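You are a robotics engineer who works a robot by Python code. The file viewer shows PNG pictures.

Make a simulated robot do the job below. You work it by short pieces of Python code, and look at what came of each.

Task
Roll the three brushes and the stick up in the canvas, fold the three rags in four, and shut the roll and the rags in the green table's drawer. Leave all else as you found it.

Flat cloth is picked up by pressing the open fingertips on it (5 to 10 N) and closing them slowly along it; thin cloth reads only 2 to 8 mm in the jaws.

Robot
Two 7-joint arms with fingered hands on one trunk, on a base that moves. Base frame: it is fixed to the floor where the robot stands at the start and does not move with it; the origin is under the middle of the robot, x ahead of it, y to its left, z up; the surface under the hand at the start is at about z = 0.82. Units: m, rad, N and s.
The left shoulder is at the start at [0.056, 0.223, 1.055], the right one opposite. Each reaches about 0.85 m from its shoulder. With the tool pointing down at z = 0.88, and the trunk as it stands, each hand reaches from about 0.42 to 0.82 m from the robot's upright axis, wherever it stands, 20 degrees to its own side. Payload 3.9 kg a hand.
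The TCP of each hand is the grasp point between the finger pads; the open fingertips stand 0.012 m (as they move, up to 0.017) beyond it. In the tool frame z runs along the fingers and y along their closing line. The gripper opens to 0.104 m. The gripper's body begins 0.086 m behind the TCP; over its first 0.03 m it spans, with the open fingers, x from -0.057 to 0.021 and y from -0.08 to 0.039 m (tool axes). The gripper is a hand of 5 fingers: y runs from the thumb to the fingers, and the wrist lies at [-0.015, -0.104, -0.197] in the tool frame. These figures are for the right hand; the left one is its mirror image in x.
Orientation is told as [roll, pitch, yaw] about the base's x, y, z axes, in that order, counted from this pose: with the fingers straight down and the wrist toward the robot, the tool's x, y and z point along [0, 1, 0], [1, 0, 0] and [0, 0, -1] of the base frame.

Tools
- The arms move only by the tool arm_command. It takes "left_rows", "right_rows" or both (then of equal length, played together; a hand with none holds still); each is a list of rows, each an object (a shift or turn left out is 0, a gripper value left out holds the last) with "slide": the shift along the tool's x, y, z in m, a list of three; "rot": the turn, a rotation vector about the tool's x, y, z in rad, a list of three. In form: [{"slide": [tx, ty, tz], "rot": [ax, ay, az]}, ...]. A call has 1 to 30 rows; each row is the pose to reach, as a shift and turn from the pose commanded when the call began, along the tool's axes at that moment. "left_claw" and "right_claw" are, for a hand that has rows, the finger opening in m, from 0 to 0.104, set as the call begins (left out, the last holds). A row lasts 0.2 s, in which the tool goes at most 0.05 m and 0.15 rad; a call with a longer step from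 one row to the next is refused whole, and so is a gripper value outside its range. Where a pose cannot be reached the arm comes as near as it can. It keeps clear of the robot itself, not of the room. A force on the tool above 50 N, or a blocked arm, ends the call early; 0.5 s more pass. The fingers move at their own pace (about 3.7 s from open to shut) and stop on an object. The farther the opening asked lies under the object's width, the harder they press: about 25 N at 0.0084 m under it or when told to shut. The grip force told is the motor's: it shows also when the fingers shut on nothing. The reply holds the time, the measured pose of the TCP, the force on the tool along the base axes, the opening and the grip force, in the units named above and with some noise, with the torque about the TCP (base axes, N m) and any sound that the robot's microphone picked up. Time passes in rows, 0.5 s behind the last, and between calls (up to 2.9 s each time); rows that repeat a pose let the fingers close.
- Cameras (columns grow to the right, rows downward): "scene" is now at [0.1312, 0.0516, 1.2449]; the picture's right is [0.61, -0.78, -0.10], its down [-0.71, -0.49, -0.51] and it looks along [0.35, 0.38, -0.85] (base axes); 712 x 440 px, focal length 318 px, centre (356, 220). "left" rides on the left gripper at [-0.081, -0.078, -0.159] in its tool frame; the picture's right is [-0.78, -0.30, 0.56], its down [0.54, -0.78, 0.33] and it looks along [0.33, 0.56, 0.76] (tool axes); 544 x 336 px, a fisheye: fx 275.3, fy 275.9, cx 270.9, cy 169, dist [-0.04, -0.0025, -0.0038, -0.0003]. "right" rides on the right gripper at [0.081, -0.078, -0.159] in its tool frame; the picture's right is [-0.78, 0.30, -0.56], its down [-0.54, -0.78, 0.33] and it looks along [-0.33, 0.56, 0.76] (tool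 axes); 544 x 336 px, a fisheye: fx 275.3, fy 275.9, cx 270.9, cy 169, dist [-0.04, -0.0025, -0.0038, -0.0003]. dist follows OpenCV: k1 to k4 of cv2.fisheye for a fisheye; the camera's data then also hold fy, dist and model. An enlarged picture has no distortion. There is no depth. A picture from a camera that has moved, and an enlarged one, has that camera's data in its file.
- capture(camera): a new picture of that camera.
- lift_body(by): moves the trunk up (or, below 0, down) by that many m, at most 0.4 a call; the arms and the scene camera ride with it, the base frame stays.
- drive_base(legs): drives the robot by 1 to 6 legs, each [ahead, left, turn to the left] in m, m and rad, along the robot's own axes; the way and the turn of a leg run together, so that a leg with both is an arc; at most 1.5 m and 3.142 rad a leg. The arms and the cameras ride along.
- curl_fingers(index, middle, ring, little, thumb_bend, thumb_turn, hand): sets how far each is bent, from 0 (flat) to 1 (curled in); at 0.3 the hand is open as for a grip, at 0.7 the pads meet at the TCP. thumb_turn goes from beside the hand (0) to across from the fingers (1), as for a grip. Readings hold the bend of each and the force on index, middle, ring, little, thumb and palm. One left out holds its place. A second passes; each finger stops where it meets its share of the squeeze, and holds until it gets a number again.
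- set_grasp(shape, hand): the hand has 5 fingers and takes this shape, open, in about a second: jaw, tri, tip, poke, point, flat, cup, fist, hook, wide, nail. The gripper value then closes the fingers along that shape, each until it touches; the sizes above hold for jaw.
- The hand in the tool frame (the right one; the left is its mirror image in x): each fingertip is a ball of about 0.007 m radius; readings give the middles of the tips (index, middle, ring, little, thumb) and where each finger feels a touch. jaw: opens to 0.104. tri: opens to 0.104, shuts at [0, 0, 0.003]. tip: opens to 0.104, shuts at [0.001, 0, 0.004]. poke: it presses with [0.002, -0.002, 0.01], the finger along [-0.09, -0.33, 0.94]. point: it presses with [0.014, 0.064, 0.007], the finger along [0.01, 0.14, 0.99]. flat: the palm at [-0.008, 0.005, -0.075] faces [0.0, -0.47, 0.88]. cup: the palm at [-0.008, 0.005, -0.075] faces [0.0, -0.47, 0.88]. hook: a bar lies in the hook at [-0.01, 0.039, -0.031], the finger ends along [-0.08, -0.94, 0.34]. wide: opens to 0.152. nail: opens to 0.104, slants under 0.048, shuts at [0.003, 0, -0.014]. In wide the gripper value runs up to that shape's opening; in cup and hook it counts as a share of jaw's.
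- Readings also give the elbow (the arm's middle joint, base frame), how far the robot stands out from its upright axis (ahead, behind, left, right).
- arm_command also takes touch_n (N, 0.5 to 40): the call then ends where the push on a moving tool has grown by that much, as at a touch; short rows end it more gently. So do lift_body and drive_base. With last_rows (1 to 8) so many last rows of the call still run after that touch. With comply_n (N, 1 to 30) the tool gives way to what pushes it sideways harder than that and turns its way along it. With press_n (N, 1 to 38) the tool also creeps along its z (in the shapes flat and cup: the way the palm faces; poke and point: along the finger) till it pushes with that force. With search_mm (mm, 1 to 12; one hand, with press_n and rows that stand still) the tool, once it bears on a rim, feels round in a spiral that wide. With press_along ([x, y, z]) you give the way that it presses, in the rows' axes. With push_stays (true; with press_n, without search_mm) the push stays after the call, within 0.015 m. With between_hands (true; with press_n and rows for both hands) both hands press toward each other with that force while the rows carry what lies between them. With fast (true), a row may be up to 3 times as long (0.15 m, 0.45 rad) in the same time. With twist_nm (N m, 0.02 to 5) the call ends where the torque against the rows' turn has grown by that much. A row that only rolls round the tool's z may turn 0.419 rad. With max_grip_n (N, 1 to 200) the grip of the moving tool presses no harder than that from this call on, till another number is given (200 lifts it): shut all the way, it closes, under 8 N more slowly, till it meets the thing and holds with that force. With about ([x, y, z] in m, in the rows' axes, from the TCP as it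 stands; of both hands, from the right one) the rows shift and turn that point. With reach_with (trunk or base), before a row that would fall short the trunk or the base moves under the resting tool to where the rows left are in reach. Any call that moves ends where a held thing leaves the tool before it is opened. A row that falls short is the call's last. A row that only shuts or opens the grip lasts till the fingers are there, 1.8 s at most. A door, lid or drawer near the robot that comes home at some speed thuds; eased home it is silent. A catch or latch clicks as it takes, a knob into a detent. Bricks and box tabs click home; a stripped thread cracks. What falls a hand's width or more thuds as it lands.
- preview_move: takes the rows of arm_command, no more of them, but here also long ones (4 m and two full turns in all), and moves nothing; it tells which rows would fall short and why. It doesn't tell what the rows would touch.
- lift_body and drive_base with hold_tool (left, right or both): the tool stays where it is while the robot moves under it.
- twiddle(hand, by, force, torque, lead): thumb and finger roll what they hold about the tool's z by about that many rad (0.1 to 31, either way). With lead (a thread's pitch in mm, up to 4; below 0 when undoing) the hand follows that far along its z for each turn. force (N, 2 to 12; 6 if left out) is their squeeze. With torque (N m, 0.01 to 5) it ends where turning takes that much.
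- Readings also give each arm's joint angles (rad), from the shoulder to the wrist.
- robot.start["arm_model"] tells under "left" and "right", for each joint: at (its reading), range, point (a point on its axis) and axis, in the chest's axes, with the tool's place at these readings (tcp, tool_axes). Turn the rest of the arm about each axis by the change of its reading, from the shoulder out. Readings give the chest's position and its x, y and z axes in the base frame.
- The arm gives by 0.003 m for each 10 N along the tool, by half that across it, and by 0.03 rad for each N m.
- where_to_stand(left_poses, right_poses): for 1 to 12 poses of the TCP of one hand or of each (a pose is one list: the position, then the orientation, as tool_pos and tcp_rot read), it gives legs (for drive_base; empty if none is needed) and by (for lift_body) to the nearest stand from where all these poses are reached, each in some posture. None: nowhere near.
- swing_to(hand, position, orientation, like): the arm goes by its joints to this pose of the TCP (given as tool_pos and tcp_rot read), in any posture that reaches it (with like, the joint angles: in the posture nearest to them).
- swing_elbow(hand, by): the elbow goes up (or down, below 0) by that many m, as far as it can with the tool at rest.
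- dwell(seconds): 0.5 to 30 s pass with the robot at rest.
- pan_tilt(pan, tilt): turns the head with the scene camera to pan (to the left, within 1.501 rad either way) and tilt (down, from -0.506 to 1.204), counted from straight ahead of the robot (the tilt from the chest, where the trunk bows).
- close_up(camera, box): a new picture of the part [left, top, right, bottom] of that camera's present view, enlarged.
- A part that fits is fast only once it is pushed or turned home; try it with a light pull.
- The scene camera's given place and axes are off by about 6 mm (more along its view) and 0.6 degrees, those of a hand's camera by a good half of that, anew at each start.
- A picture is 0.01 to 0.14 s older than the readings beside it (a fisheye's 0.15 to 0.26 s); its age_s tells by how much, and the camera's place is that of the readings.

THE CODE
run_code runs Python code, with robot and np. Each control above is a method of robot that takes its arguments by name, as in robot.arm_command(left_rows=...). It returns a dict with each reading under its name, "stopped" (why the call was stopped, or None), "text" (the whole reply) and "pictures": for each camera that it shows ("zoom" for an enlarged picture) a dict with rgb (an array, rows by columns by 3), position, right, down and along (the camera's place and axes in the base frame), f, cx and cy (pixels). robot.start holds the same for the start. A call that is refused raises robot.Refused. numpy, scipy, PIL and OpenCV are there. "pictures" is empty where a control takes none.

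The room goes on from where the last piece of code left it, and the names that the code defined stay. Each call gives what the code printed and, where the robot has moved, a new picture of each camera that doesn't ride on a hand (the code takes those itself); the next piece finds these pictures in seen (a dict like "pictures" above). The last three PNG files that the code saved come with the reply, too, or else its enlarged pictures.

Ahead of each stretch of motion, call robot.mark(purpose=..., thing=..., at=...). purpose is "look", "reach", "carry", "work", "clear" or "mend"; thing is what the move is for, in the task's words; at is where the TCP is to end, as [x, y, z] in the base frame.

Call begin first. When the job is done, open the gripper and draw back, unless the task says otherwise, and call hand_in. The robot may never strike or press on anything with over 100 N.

Request:
begin()

```text
The code runs in /workdir/runs/start0.
time_s: 0.0
left_tool_pos: [0.3794, 0.4706, 0.905]
left_tcp_rot: [-0.002, 0.0, 0.0]
left_ft_force: [0.0, 0.0, 0.0]
left_wrist_torque: [0.0, 0.0, 0.0]
left_grip_width: 0.1035
left_finger_force: 0.1
left_shape: jaw
left_bend: [0.3, 0.3, 0.3, 0.3, 0.3, 0.97]
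left_finger forces: [0.0, 0.0, 0.0, 0.1, 0.0, 0.1]
left_fingertips: [[-0.0054, 0.0583, 0.0029], [0.0107, 0.0589, 0.0042], [0.0281, 0.0602, -0.0002], [0.043, 0.0571, -0.0182], [-0.0002, -0.0592, 0.0018]]
left_joint angles: [-0.234, 1.157, 0.888, 2.121, 1.297, -1.518, 0.215]
left_elbow: [0.022, 0.529, 0.941]
right_tool_pos: [0.5028, 0.0218, 0.8364]
right_tcp_rot: [-0.002, 0.002, 0.0]
right_ft_force: [0.0, 0.0, 0.0]
right_wrist_torque: [0.0, 0.0, 0.0]
right_grip_width: 0.1037
right_finger_force: 0.1
right_shape: jaw
right_bend: [0.3, 0.3, 0.3, 0.3, 0.3, 0.97]
right_finger forces: [0.0, 0.1, 0.0, 0.0, 0.0, 0.0]
right_fingertips: [[0.0061, 0.0581, 0.0028], [-0.0108, 0.0592, 0.0033], [-0.0278, 0.0591, -0.0001], [-0.043, 0.0572, -0.0188], [0.0, -0.0598, 0.0025]]
right_joint angles: [1.449, 0.262, -1.326, 1.852, -2.447, 1.731, -1.745]
right_elbow: [0.366, -0.289, 0.969]
trunk travel left (down, up): [-0.179, 0.213]
robot x, y, heading: [-0.0038, -0.0002, 0.001]
stands out: [0.58, 0.42, 0.6, 0.35]
chest position: [0.0178, 0.0022, 1.0606]
chest axes: [[0.9868, -0.0003, -0.1622], [0.0, 1.0, -0.0021], [0.1622, 0.002, 0.9868]]
head pan, tilt: [0.668, 0.902]
at 0 s; pictures: scene
```

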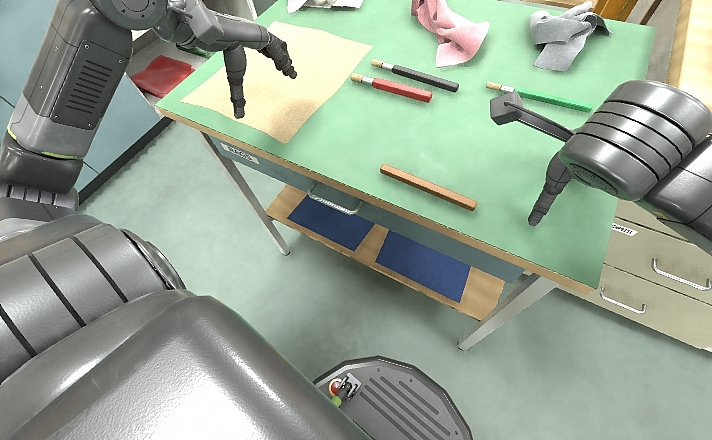

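```python
from PIL import Image
import json, cv2
print(robot.start.keys())
print(robot.start['text'])
print(json.dumps(robot.start['arm_model'],default=lambda o: np.asarray(o).tolist()))
def save(p,name,scale=1):
    im=Image.fromarray(np.asarray(p['rgb']).astype(np.uint8))
    if scale!=1: im=im.resize((int(im.width*scale),int(im.height*scale)),Image.LANCZOS)
    im.save(name)
P={}
for c in ['scene','left','right']:
    r=robot.capture(camera=c)
    P[c]=r['pictures'][c]
    print(c,{k:v for k,v in P[c].items() if k!='rgb'})
    save(P[c],c+'.png',2)
```

```text
dict_keys(['stopped', 'text', 'time_s', 'left_tool_pos', 'left_tcp_rot', 'left_ft_force', 'left_wrist_torque', 'left_grip_width', 'left_finger_force', 'left_shape', 'left_bend', 'left_finger forces', 'left_fingertips', 'left_joint angles', 'left_elbow', 'right_tool_pos', 'right_tcp_rot', 'right_ft_force', 'right_wrist_torque', 'right_grip_width', 'right_finger_force', 'right_shape', 'right_bend', 'right_finger forces', 'right_fingertips', 'right_joint angles', 'right_elbow', 'trunk travel left (down, up)', 'robot x, y, heading', 'stands out', 'chest position', 'chest axes', 'head pan, tilt', 'pictures', 'arm_model'])
time_s: 0.0
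left_tool_pos: [0.3794, 0.4706, 0.905]
left_tcp_rot: [-0.002, 0.0, 0.0]
left_ft_force: [0.0, 0.0, 0.0]
left_wrist_torque: [0.0, 0.0, 0.0]
left_grip_width: 0.1035
left_finger_force: 0.1
left_shape: jaw
left_bend: [0.3, 0.3, 0.3, 0.3, 0.3, 0.97]
left_finger forces: [0.0, 0.0, 0.0, 0.1, 0.0, 0.1]
left_fingertips: [[-0.0054, 0.0583, 0.0029], [0.0107, 0.0589, 0.0042], [0.0281, 0.0602, -0.0002], [0.043, 0.0571, -0.0182], [-0.0002, -0.0592, 0.0018]]
left_joint angles: [-0.234, 1.157, 0.888, 2.121, 1.297, -1.518, 0.215]
left_elbow: [0.022, 0.529, 0.941]
right_tool_pos: [0.5028, 0.0218, 0.8364]
right_tcp_rot: [-0.002, 0.002, 0.0]
right_ft_force: [0.0, 0.0, 0.0]
right_wrist_torque: [0.0, 0.0, 0.0]
right_grip_width: 0.1037
right_finger_force: 0.1
right_shape: jaw
right_bend: [0.3, 0.3, 0.3, 0.3, 0.3, 0.97]
right_finger forces: [0.0, 0.1, 0.0, 0.0, 0.0, 0.0]
right_fingertips: [[0.0061, 0.0581, 0.0028], [-0.0108, 0.0592, 0.0033], [-0.0278, 0.0591, -0.0001], [-0.043, 0.0572, -0.0188], [0.0, -0.0598, 0.0025]]
right_joint angles: [1.449, 0.262, -1.326, 1.852, -2.447, 1.731, -1.745]
right_elbow: [0.366, -0.289, 0.969]
trunk travel left (down, up): [-0.179, 0.213]
robot x, y, heading: [-0.0038, -0.0002, 0.001]
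stands out: [0.58, 0.42, 0.6, 0.35]
chest position: [0.0178, 0.0022, 1.0606]
chest axes: [[0.9868, -0.0003, -0.1622], [0.0, 1.0, -0.0021], [0.1622, 0.002, 0.9868]]
head pan, tilt: [0.668, 0.902]
{"left": {"at": [-0.23457, 1.15663, 0.8882, 2.12145, 1.29626, -1.51774, 0.21415], "range": [[-1.15192, 2.96706], [-0.40143, 2.56563], [-2.56563, 2.56563], [0.03491, 2.51327], [-2.86234, 2.86234], [-2.00713, 2.00713], [-3.00197, 3.00197]], "point": [[0.0388, 0.1514, 0.0008], [0.0387, 0.2209, 0.0009], [0.0295, 0.3109, -0.0374], [0.0237, 0.5273, -0.1158], [0.0991, 0.5254, -0.052], [0.2455, 0.4814, 0.0855], [0.2853, 0.4815, 0.0476]], "axis": [[0.0003, -1.0, -0.002], [0.9729, 0.0008, -0.2314], [0.0934, -0.9162, 0.3897], [0.6213, -0.2522, -0.7419], [-0.7119, 0.2139, -0.6689], [-0.1467, -0.9768, -0.1563], [-0.7236, -0.0018, 0.6902]], "slides": [false, false, false, false, false, false, false], "tcp": [0.3806, 0.4669, -0.0922], "tool_axes": [[-0.0001, 1.0, 0.0025], [0.9867, -0.0003, 0.1625], [0.1625, 0.0025, -0.9867]]}, "right": {"at": [1.44845, 0.2625, -1.32575, 1.85214, -2.44765, 1.73119, -1.74463], "range": [[-1.15192, 2.96706], [-0.40143, 2.56563], [-2.56563, 2.56563], [0.03491, 2.51327], [-2.86234, 2.86234], [-2.00713, 2.00713], [-3.00197, 3.00197]], "point": [[0.0389, -0.1557, 0.0002], [0.0389, -0.2252, 0.0], [0.1331, -0.2507, -0.0115], [0.3585, -0.2913, -0.0342], [0.3787, -0.197, -0.0124], [0.379, 0.0028, 0.0362], [0.4188, 0.0029, -0.0018]], "axis": [[0.0003, -1.0, -0.002], [-0.121, 0.002, -0.9926], [0.9587, -0.2589, -0.1174], [0.055, -0.2362, 0.9701], [0.0017, 0.9716, 0.2365], [-0.6809, 0.1743, -0.7113], [0.7227, 0.0026, -0.6912]], "slides": [false, false, false, false, false, false, false], "tcp": [0.5139, 0.0184, -0.1415], "tool_axes": [[-0.001, 1.0, 0.0028], [0.9869, 0.0005, 0.1612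], [0.1612, 0.0029, -0.9869]]}}
scene {'position': array([0.1312, 0.0516, 1.2449]), 'right': array([ 0.6121, -0.7846, -0.099 ]), 'down': array([-0.7079, -0.4878, -0.5108]), 'along': array([ 0.3525,  0.3827, -0.854 ]), 'f': 317.5, 'cx': 356.0, 'cy': 220.0, 'age_s': 0.041}
left {'position': array([0.3008, 0.3899, 1.0631]), 'right': array([-0.2968, -0.777 , -0.5551]), 'down': array([-0.778 ,  0.5338, -0.3313]), 'along': array([ 0.5537,  0.3335, -0.763 ]), 'f': 275.3, 'cx': 270.9, 'cy': 169.0, 'fy': 275.9, 'dist': array([-0.04  , -0.0025, -0.0038, -0.0003]), 'model': 'fisheye', 'age_s': 0.235}
right {'position': array([0.4257, 0.1037, 0.996 ]), 'right': array([ 0.2991, -0.7752,  0.5565]), 'down': array([-0.7773, -0.5362, -0.3291]), 'along': array([ 0.5535, -0.334 , -0.7629]), 'f': 275.3, 'cx': 270.9, 'cy': 169.0, 'fy': 275.9, 'dist': array([-0.04  , -0.0025, -0.0038, -0.0003]), 'model': 'fisheye', 'age_s': 0.214}
at 0 s; pictures: scene.png, left.png, right.png
```

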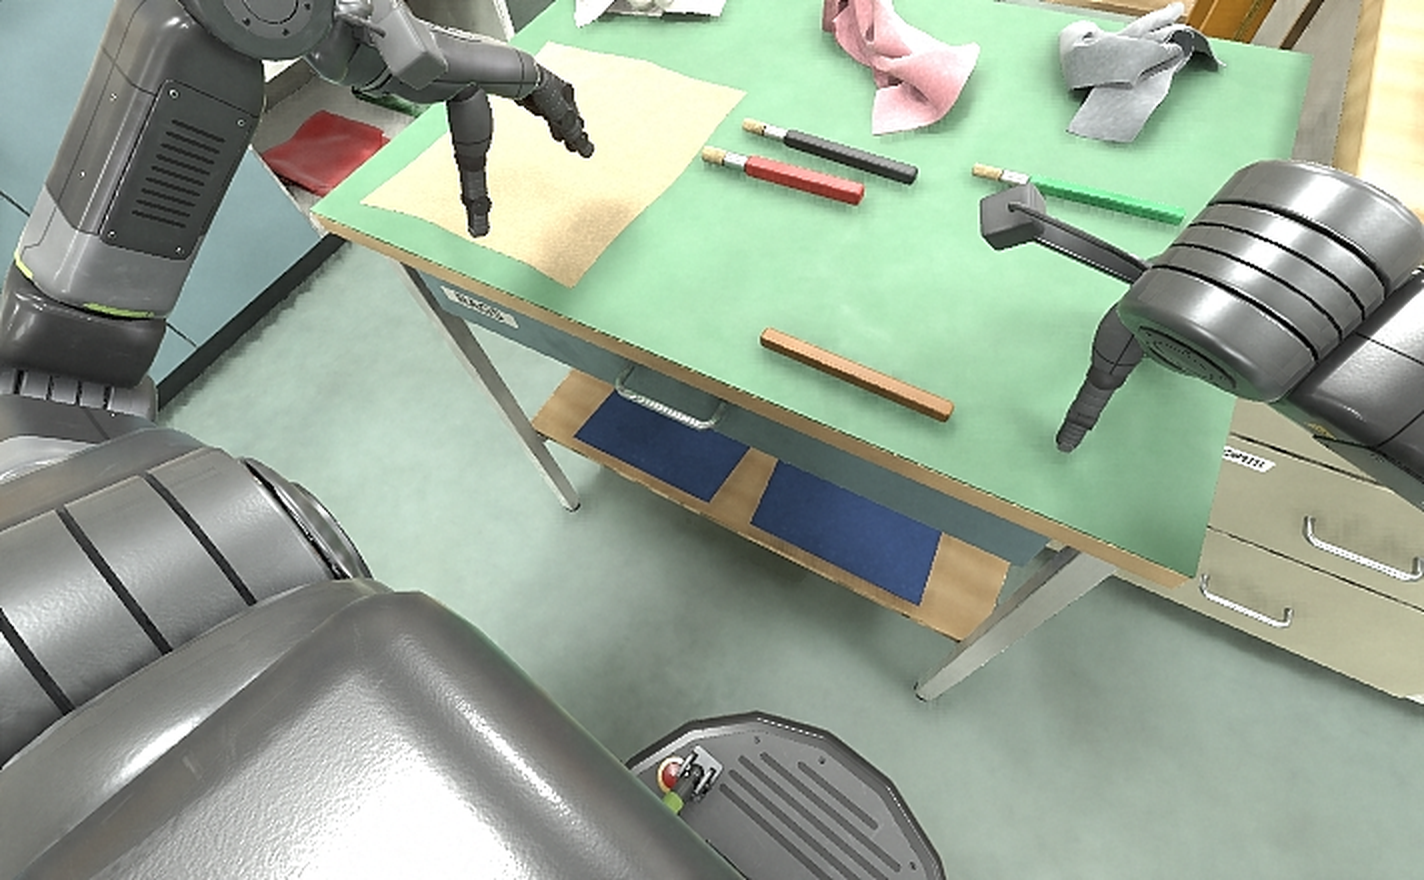

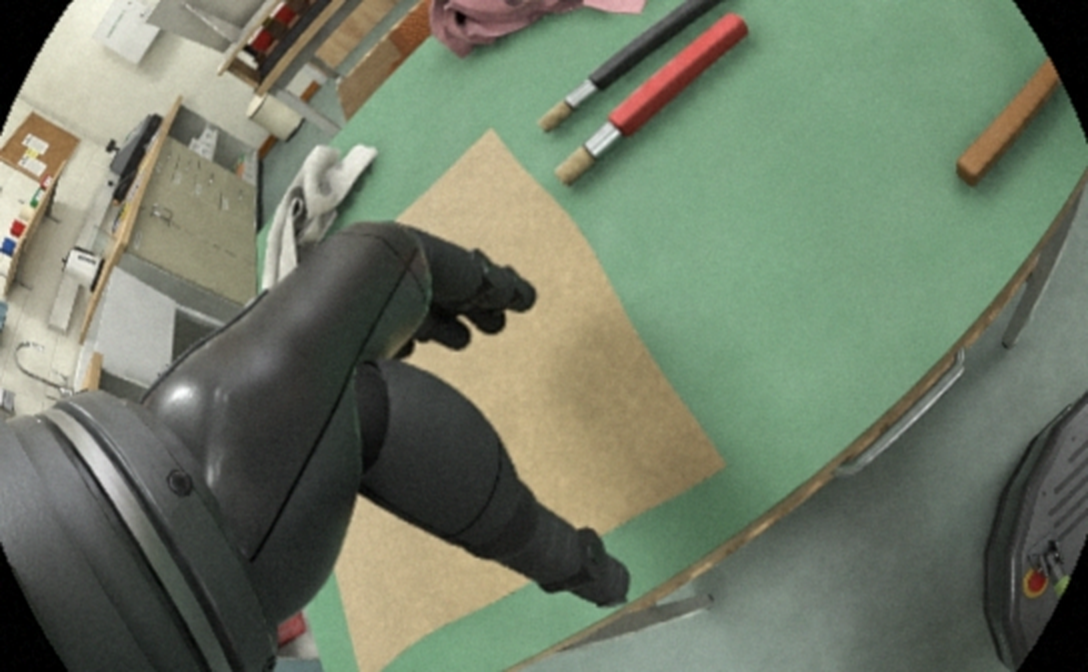

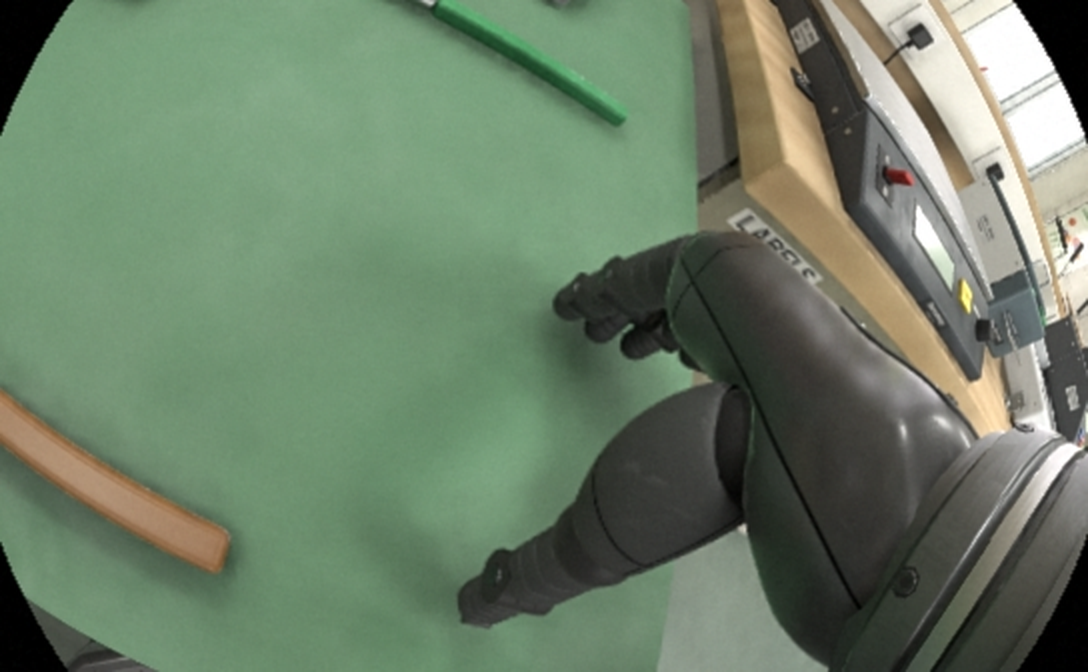

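```python
from scipy.spatial.transform import Rotation as Rot
np.set_printoptions(precision=4,suppress=True,linewidth=160)
def ray(p,u,v):
    if p.get('model')=='fisheye':
        K=np.array([[p['f'],0,p['cx']],[0,p['fy'],p['cy']],[0,0,1]])
        xd=(u-p['cx'])/p['f']; yd=(v-p['cy'])/p['fy']
        td=np.hypot(xd,yd); k=p['dist']; t=td
        for _ in range(20):
            t=td/(1+k[0]*t**2+k[1]*t**4+k[2]*t**6+k[3]*t**8)
        s=np.sin(t)/max(td,1e-9)
        d=np.array([xd*s,yd*s,np.cos(t)])
    else:
        d=np.array([(u-p['cx'])/p['f'],(v-p['cy'])/p.get('fy',p['f']),1.])
    d=d[0]*np.array(p['right'])+d[1]*np.array(p['down'])+d[2]*np.array(p['along'])
    return np.array(p['position'],float),d/np.linalg.norm(d)
def hit(p,u,v,z):
    o,d=ray(p,u,v); return o+d*(z-o[2])/d[2]
def proj(p,X):
    X=np.asarray(X,float)-np.array(p['position'])
    x=X@np.array(p['right']); y=X@np.array(p['down']); z=X@np.array(p['along'])
    if p.get('model')=='fisheye':
        r=np.hypot(x,y); t=np.arctan2(r,z); k=p['dist']
        td=t*(1+k[0]*t**2+k[1]*t**4+k[2]*t**6+k[3]*t**8)
        s=td/np.maximum(r,1e-9)
        return np.stack([p['cx']+p['f']*x*s,p['cy']+p['fy']*y*s],-1)
    return np.stack([p['cx']+p['f']*x/z,p['cy']+p.get('fy',p['f'])*y/z],-1)
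def tri(obs):
    A=np.zeros((3,3)); b=np.zeros(3); R=[]
    for p,u,v in obs:
        o,d=ray(p,u,v); M=np.eye(3)-np.outer(d,d); A+=M; b+=M@o; R.append((o,M))
    X=np.linalg.solve(A,b)
    return X,[round(float(np.linalg.norm(M@(X-o))),4) for o,M in R]
S,L,Rr=P['scene'],P['left'],P['right']
print('canvas near right',tri([(S,573/2,288/2),(L,725/2,465/2)]))
print('canvas far right',tri([(S,746/2,92/2),(L,492/2,128/2)]))
print('canvas near left',tri([(S,360/2,204/2),(L,365/2,680/2)]))
print('red tip',tri([(S,703/2,154/2),(L,561/2,178/2)]))
print('stick left',tri([(S,764/2,336/2),(L,965/2,172/2)]))
print('stick right',tri([(S,951/2,408/2),(Rr,226/2,550/2)]))
for n,(u,v) in dict(tNL=(311,209),tNR=(1197,577),tFR=(1313,57),cNR=(573,288),cFR=(746,92),cNL=(360,204),cFL=(549,42)).items():
    print(n,hit(S,u/2,v/2,0.82),hit(S,u/2,v/2,0.80))
robot.mark(purpose='look',thing='rags and table',at=[0.5028,0.0218,0.8364])
r=robot.pan_tilt(pan=0.55,tilt=0.62)
print(r['text'])
P2=robot.capture(camera='scene')['pictures']['scene']
save(P2,'scene.png',2)
```

```text
canvas near right (array([0.3528, 0.4305, 0.8436]), [0.0023, 0.0023])
canvas far right (array([0.6569, 0.4667, 0.8425]), [0.0069, 0.0069])
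canvas near left (array([0.3175, 0.7021, 0.8379]), [0.01, 0.01])
red tip (array([0.5438, 0.4353, 0.8531]), [0.0031, 0.0031])
stick left (array([0.4025, 0.2589, 0.84  ]), [0.0013, 0.0013])
stick right (array([0.422 , 0.1015, 0.8389]), [0.0027, 0.0027])
tNL [0.288  0.7922 0.82  ] [0.2954 0.827  0.8   ]
tNR [ 0.4039 -0.0799  0.82  ] [ 0.4167 -0.0861  0.8   ]
tFR [1.0339 0.008  0.82  ] [1.0764 0.0059 0.8   ]
cNR [0.3634 0.4533 0.82  ] [0.3743 0.4722 0.8   ]
cFR [0.6983 0.4975 0.82  ] [0.725  0.5185 0.8   ]
cNL [0.3239 0.7482 0.82  ] [0.3329 0.781  0.8   ]
cFL [0.6653 0.7952 0.82  ] [0.6904 0.8302 0.8   ]
time_s: 1.2
left_tool_pos: [0.3795, 0.471, 0.9045]
left_tcp_rot: [-0.002, 0.002, 0.0]
left_ft_force: [0.4, 0.1, 0.1]
left_wrist_torque: [-0.01, 0.06, -0.02]
left_grip_width: 0.1035
left_finger_force: 0.1
left_shape: jaw
left_bend: [0.3, 0.3, 0.3, 0.3, 0.3, 0.97]
left_finger forces: [0.0, 0.0, 0.1, 0.0, 0.0, 0.1]
left_fingertips: [[-0.0054, 0.0583, 0.0029], [0.0107, 0.0589, 0.0042], [0.0281, 0.0602, -0.0002], [0.043, 0.0571, -0.0182], [-0.0002, -0.0592, 0.0018]]
left_joint angles: [-0.236, 1.157, 0.887, 2.119, 1.297, -1.517, 0.213]
left_elbow: [0.022, 0.529, 0.941]
right_tool_pos: [0.5029, 0.0221, 0.8363]
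right_tcp_rot: [-0.002, 0.004, 0.0]
right_ft_force: [0.0, -0.1, 0.1]
right_wrist_torque: [0.01, 0.0, 0.0]
right_grip_width: 0.1037
right_finger_force: 0.1
right_shape: jaw
right_bend: [0.3, 0.3, 0.3, 0.3, 0.3, 0.97]
right_finger forces: [0.0, 0.0, 0.0, 0.0, 0.0, 0.0]
right_fingertips: [[0.0061, 0.0581, 0.0028], [-0.0108, 0.0592, 0.0033], [-0.0278, 0.0591, -0.0001], [-0.043, 0.0572, -0.0188], [0.0, -0.0598, 0.0025]]
right_joint angles: [1.449, 0.262, -1.326, 1.85, -2.447, 1.731, -1.745]
right_elbow: [0.366, -0.289, 0.969]
trunk travel left (down, up): [-0.179, 0.213]
robot x, y, heading: [-0.0038, -0.0002, 0.001]
stands out: [0.58, 0.42, 0.6, 0.35]
chest position: [0.0178, 0.0022, 1.0606]
chest axes: [[0.9868, -0.0003, -0.1622], [0.0, 1.0, -0.0021], [0.1622, 0.002, 0.9868]]
head pan, tilt: [0.55, 0.62]
at 1 s; pictures: scene, scene.png
```

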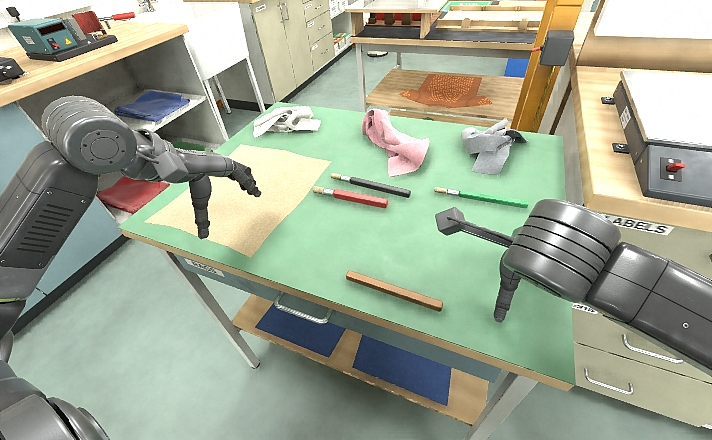

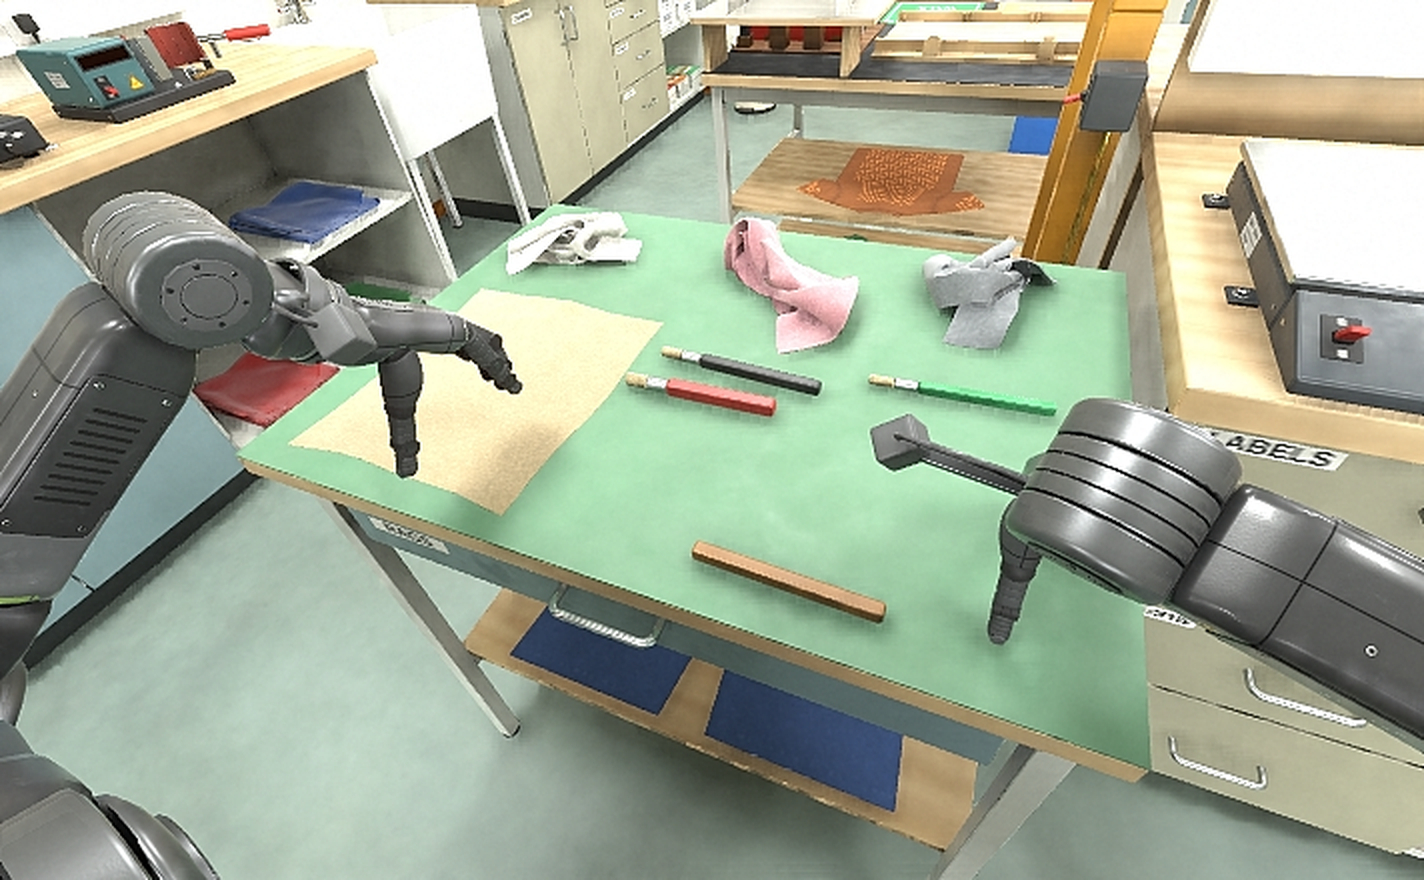

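```python
Z={}
for n,b in dict(white=[240,90,335,150],pink=[345,100,445,185],grey=[450,110,540,180]).items():
    z=robot.close_up(camera='scene',box=b)['pictures']['zoom']; Z[n]=z
    print(n,z['rgb'].shape,z['f'],z['cx'],z['cy'])
    save(z,n+'.png')
```

```text
white (440, 712, 3) 2328.2 858.3 953.3
pink (440, 712, 3) 1643.5 154.1 621.2
grey (440, 712, 3) 1995.6 -517.7 691.4
at 1 s; pictures: white.png, pink.png, grey.png
```

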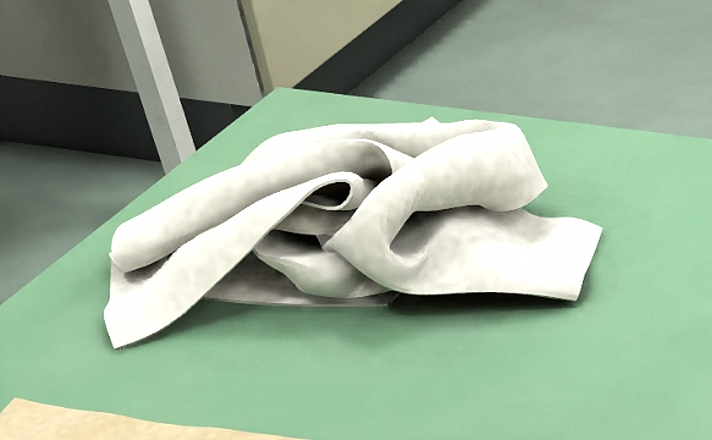

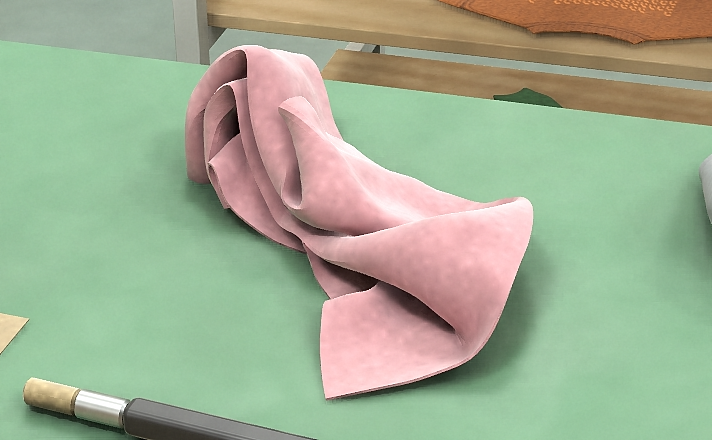

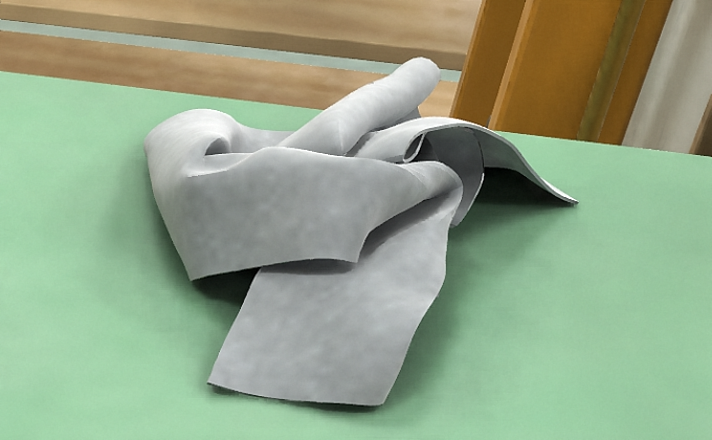

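```python
for n,b in dict(drawer=[150,220,520,420],brush=[300,150,540,320]).items():
    z=robot.close_up(camera='scene',box=b)['pictures']['zoom']; Z[n]=z
    save(z,n+'.png',2)
def topview(p,x0,x1,y0,y1,z,res=0.001,grid=0.05,fr=None):
    # image: up = +x, left = +y
    xs=np.arange(x1,x0,-res); ys=np.arange(y1,y0,-res)
    X,Y=np.meshgrid(xs,ys,indexing='ij')
    W=np.stack([X,Y,np.full_like(X,z)],-1)
    if fr is not None: W=fr(W)
    uv=proj(p,W).astype(np.float32)
    im=cv2.remap(np.asarray(p['rgb']).astype(np.uint8),uv[...,0]-0.0,uv[...,1]-0.0,cv2.INTER_CUBIC)
    im=im.copy()
    if grid:
        ov=im.copy()
        for g in np.arange(np.ceil(x0/grid)*grid,x1,grid):
            r_=int(round((x1-g)/res)); cv2.line(ov,(0,r_),(im.shape[1],r_),(0,0,255),1); cv2.putText(im,'%.2f'%g,(2,r_-2),0,0.4,(255,0,0),1);cv2.putText(ov,'%.2f'%g,(2,r_-2),0,0.4,(255,0,0),1)
        for g in np.arange(np.ceil(y0/grid)*grid,y1,grid):
            c_=int(round((y1-g)/res)); cv2.line(ov,(c_,0),(c_,im.shape[0]),(0,0,255),1); cv2.putText(im,'%.2f'%g,(c_+2,12),0,0.4,(255,0,0),1);cv2.putText(ov,'%.2f'%g,(c_+2,12),0,0.4,(255,0,0),1)
        im=cv2.addWeighted(im,0.75,ov,0.25,0)
    return im
Image.fromarray(topview(P2,0.2,1.15,-0.2,0.95,0.825)).save('top.png')
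```

```text
at 1 s; pictures: drawer.png, brush.png, top.png
```

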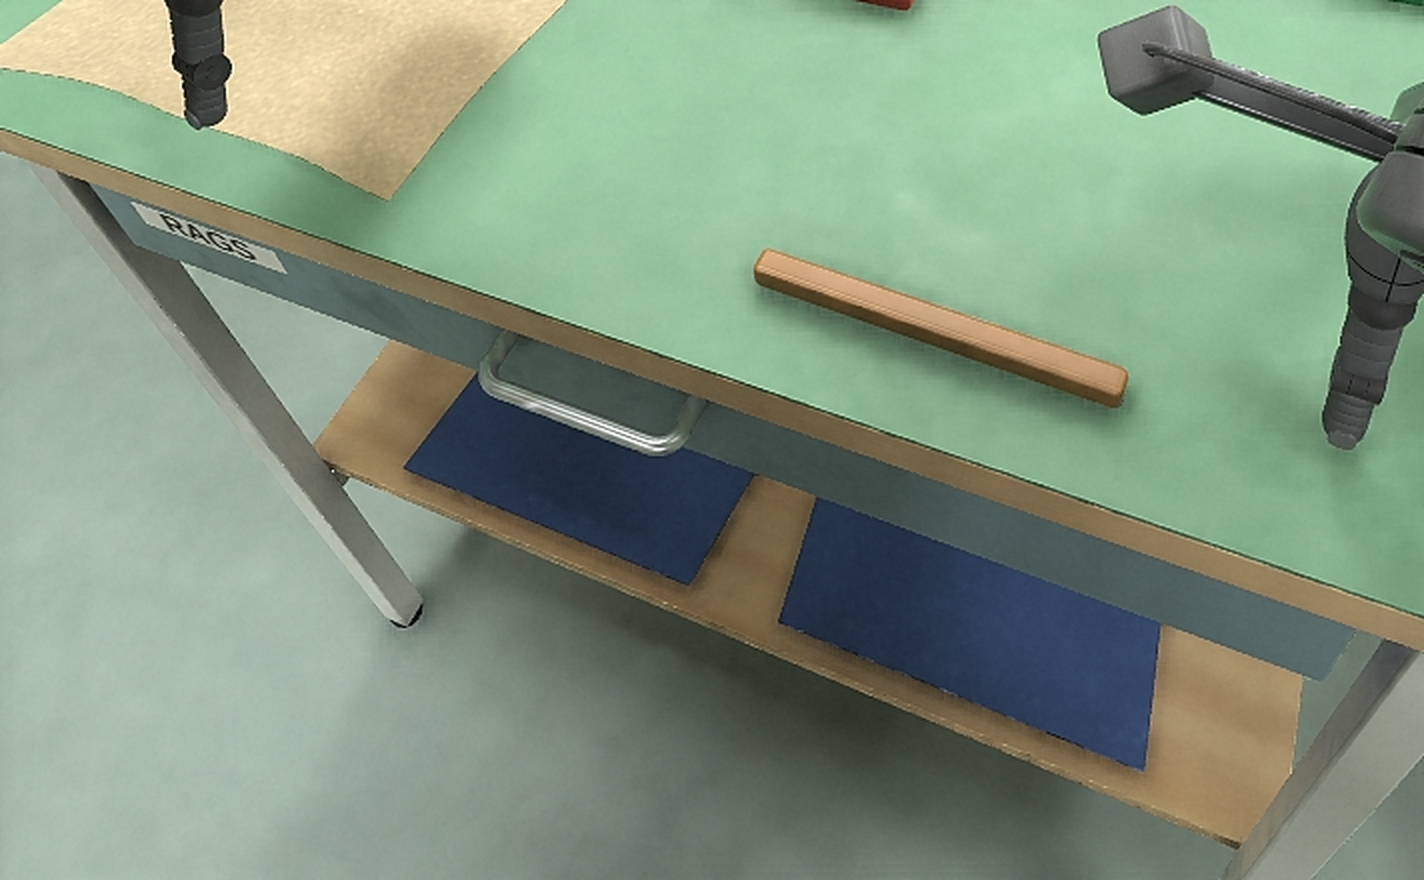

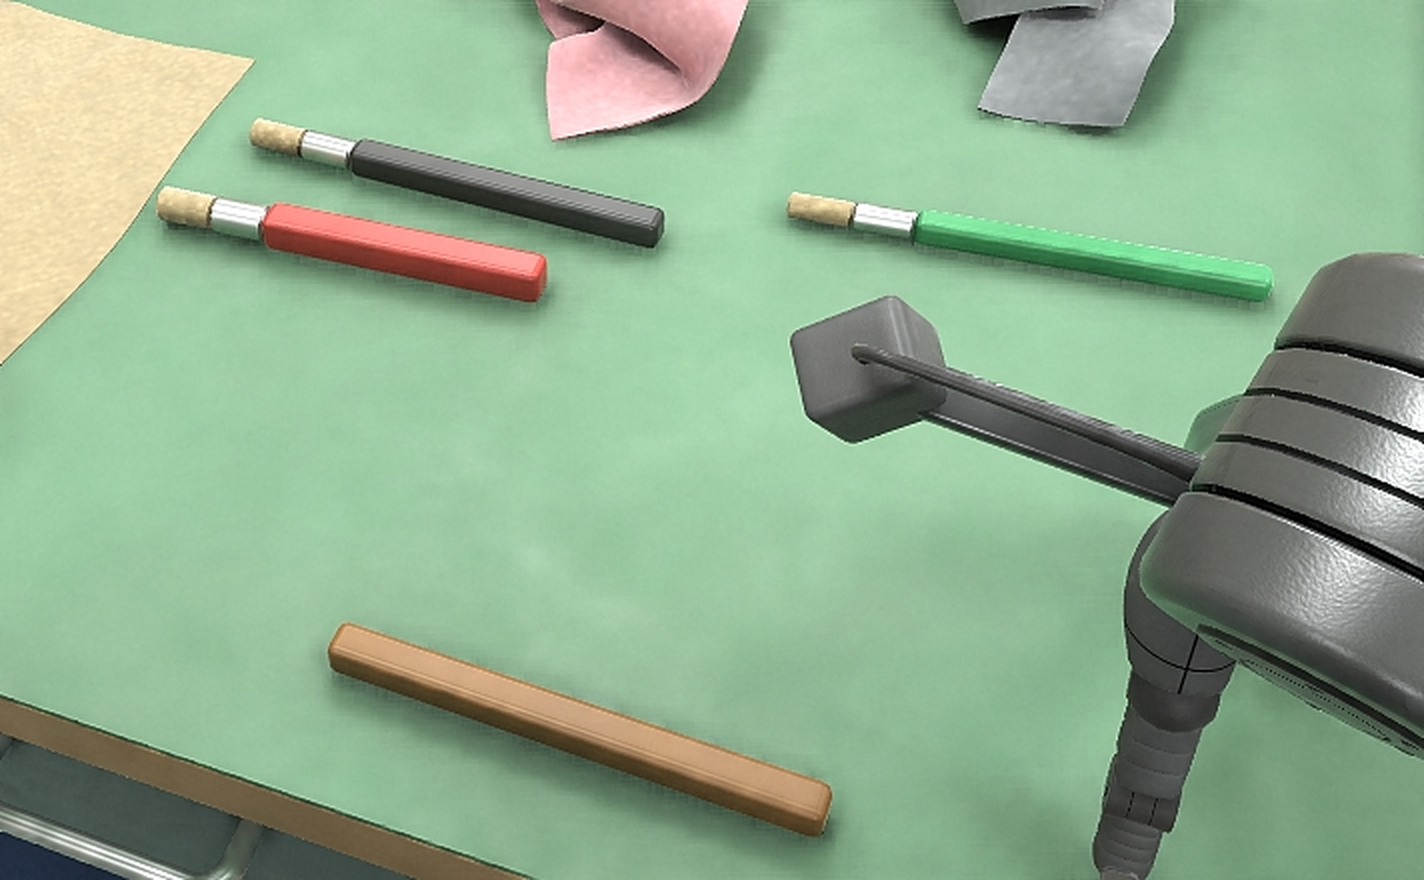

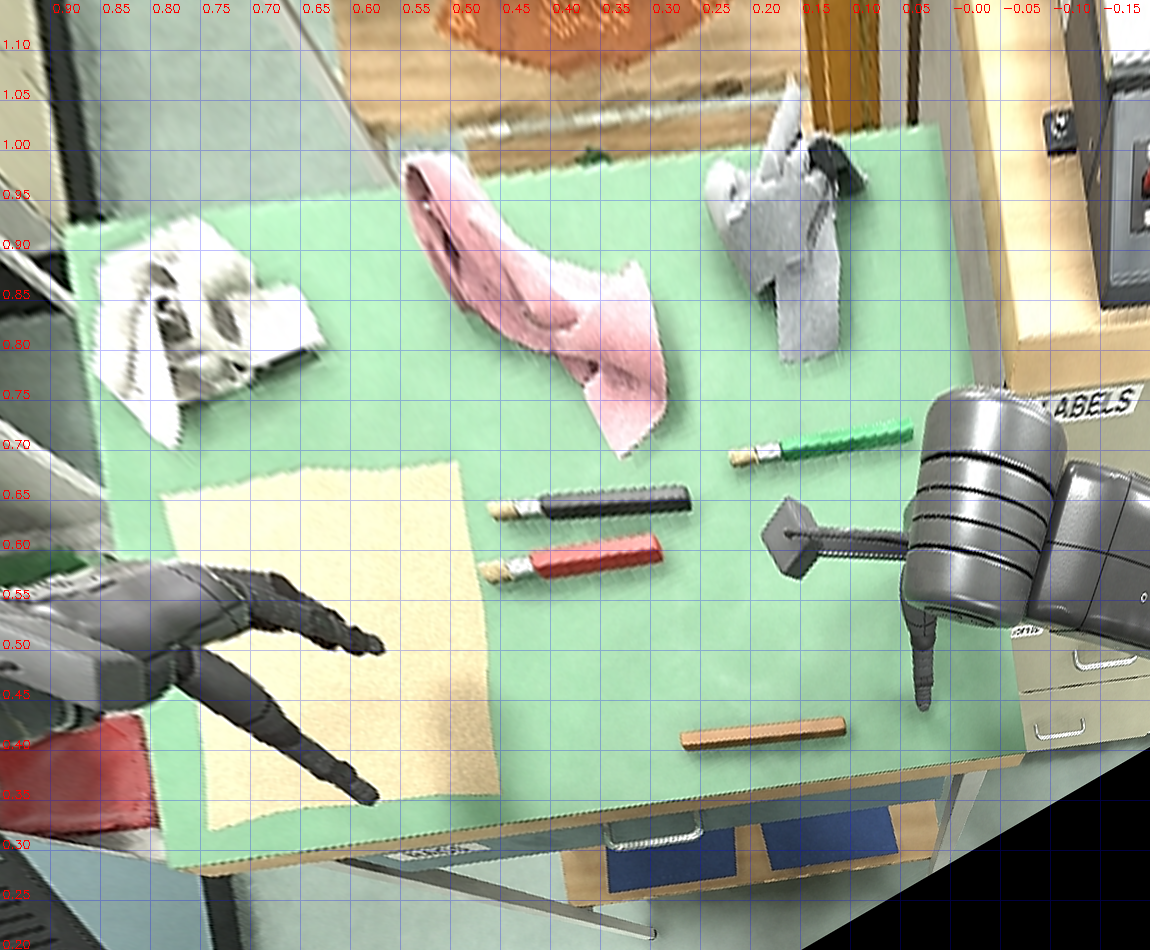

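```python
for z in (0.82,0.83):
  print('z',z)
  for n,(u,v) in dict(tNL=(237,456),tNR=(1149,769),tFR=(1125,271),tFL=(553,206),cNR=(500,514),cFR=(662,323),cNL=(289,441),cFL=(482,289)).items():
    print(n,hit(P2,u/2,v/2,z))
for n,(u,v) in dict(kick1=(30,668),kick2=(250,482),legNL=(510,737)).items():
    print(n,hit(P2,u/2,v/2,0))
print('base front',hit(S,760/2,712/2,0.2),hit(S,760/2,712/2,0.1))
robot.mark(purpose='look',thing='room on the left, before driving',at=[0.5028,0.0218,0.8364])
r=robot.pan_tilt(pan=1.35,tilt=0.7)
P3=robot.capture(camera='scene')['pictures']['scene']
save(P3,'scene.png',2)
```

```text
z 0.82
tNL [0.2824 0.7825 0.82  ]
tNR [ 0.4006 -0.077   0.82  ]
tFR [1.0386 0.0112 0.82  ]
tFL [0.9207 0.8876 0.82  ]
cNR [0.3591 0.4551 0.82  ]
cFR [0.6928 0.4974 0.82  ]
cNL [0.3247 0.7502 0.82  ]
cFL [0.6582 0.7918 0.82  ]
z 0.83
tNL [0.2795 0.7661 0.83  ]
tNR [ 0.395  -0.0741  0.83  ]
tFR [1.0187 0.0121 0.83  ]
tFL [0.9034 0.8688 0.83  ]
cNR [0.3544 0.446  0.83  ]
cFR [0.6807 0.4873 0.83  ]
cNL [0.3208 0.7346 0.83  ]
cFL [0.6468 0.7752 0.83  ]
kick1 [-0.125   1.8685  0.    ]
kick2 [0.4774 1.9743 0.    ]
legNL [0.3235 0.7518 0.    ]
base front [0.2236 0.1623 0.2   ] [0.2325 0.1729 0.1   ]
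at 3 s; pictures: scene, scene.png
```

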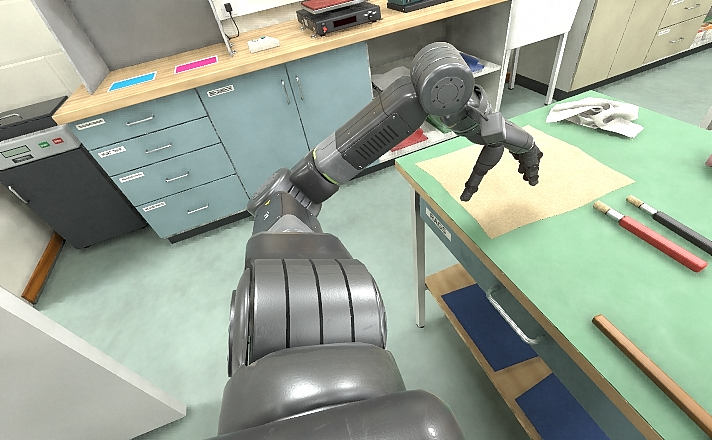

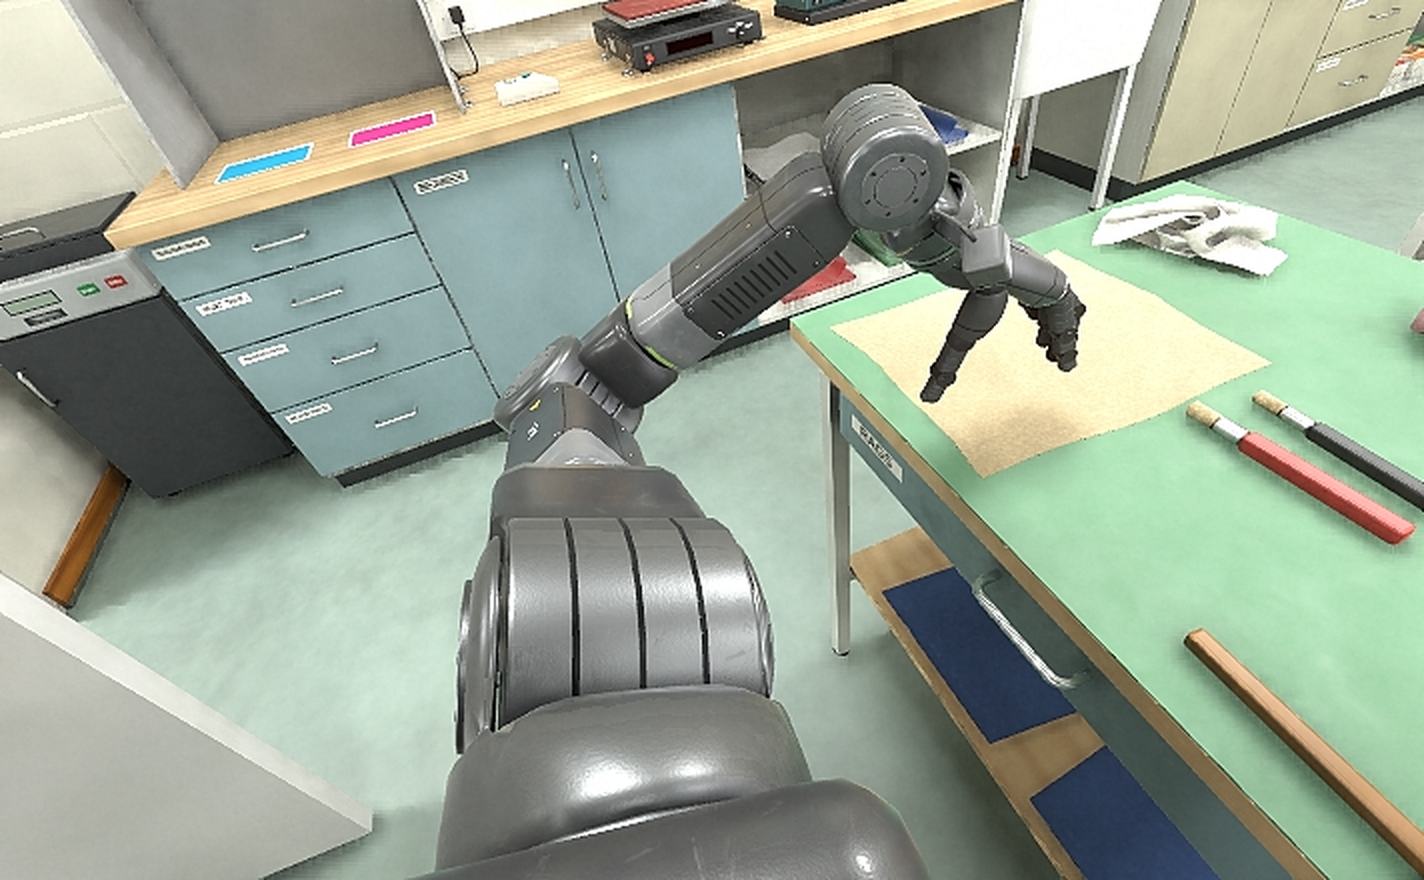

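```python
for n,(u,v) in dict(door_corner=(372,830),door_c2=(372,815),door_bottom=(262,879),kick=(342,487),kick2=(500,430),wall=(72,615),wall2=(130,490),leg=(841,657)).items():
    print(n,hit(P3,u/2,v/2,0))
print({k:v for k,v in P3.items() if k!='rgb'})
z=robot.close_up(camera='scene',box=[0,250,300,440])['pictures']['zoom']; save(z,'door.png')
z=robot.close_up(camera='scene',box=[390,110,660,260])['pictures']['zoom']; save(z,'canv.png',2)
z=robot.close_up(camera='scene',box=[400,180,620,380])['pictures']['zoom']; Z['handle']=z; save(z,'handle.png',2)
```

```text
door_corner [-0.6667  0.6781  0.    ]
door_c2 [-0.6718  0.7068  0.    ]
door_bottom [-0.8703  0.6496  0.    ]
kick [-0.957   1.7655  0.    ]
kick2 [-0.4466  1.8423  0.    ]
wall [-1.6682  1.5162  0.    ]
wall2 [-1.7555  2.0641  0.    ]
leg [0.3169 0.7404 0.    ]
{'position': array([0.0923, 0.0899, 1.2686]), 'right': array([ 0.9624, -0.2211, -0.1577]), 'down': array([-0.2643, -0.6293, -0.7308]), 'along': array([ 0.0623,  0.745 , -0.6641]), 'f': 317.5, 'cx': 356.0, 'cy': 220.0, 'age_s': 0.035}
at 3 s; pictures: door.png, canv.png, handle.png
```

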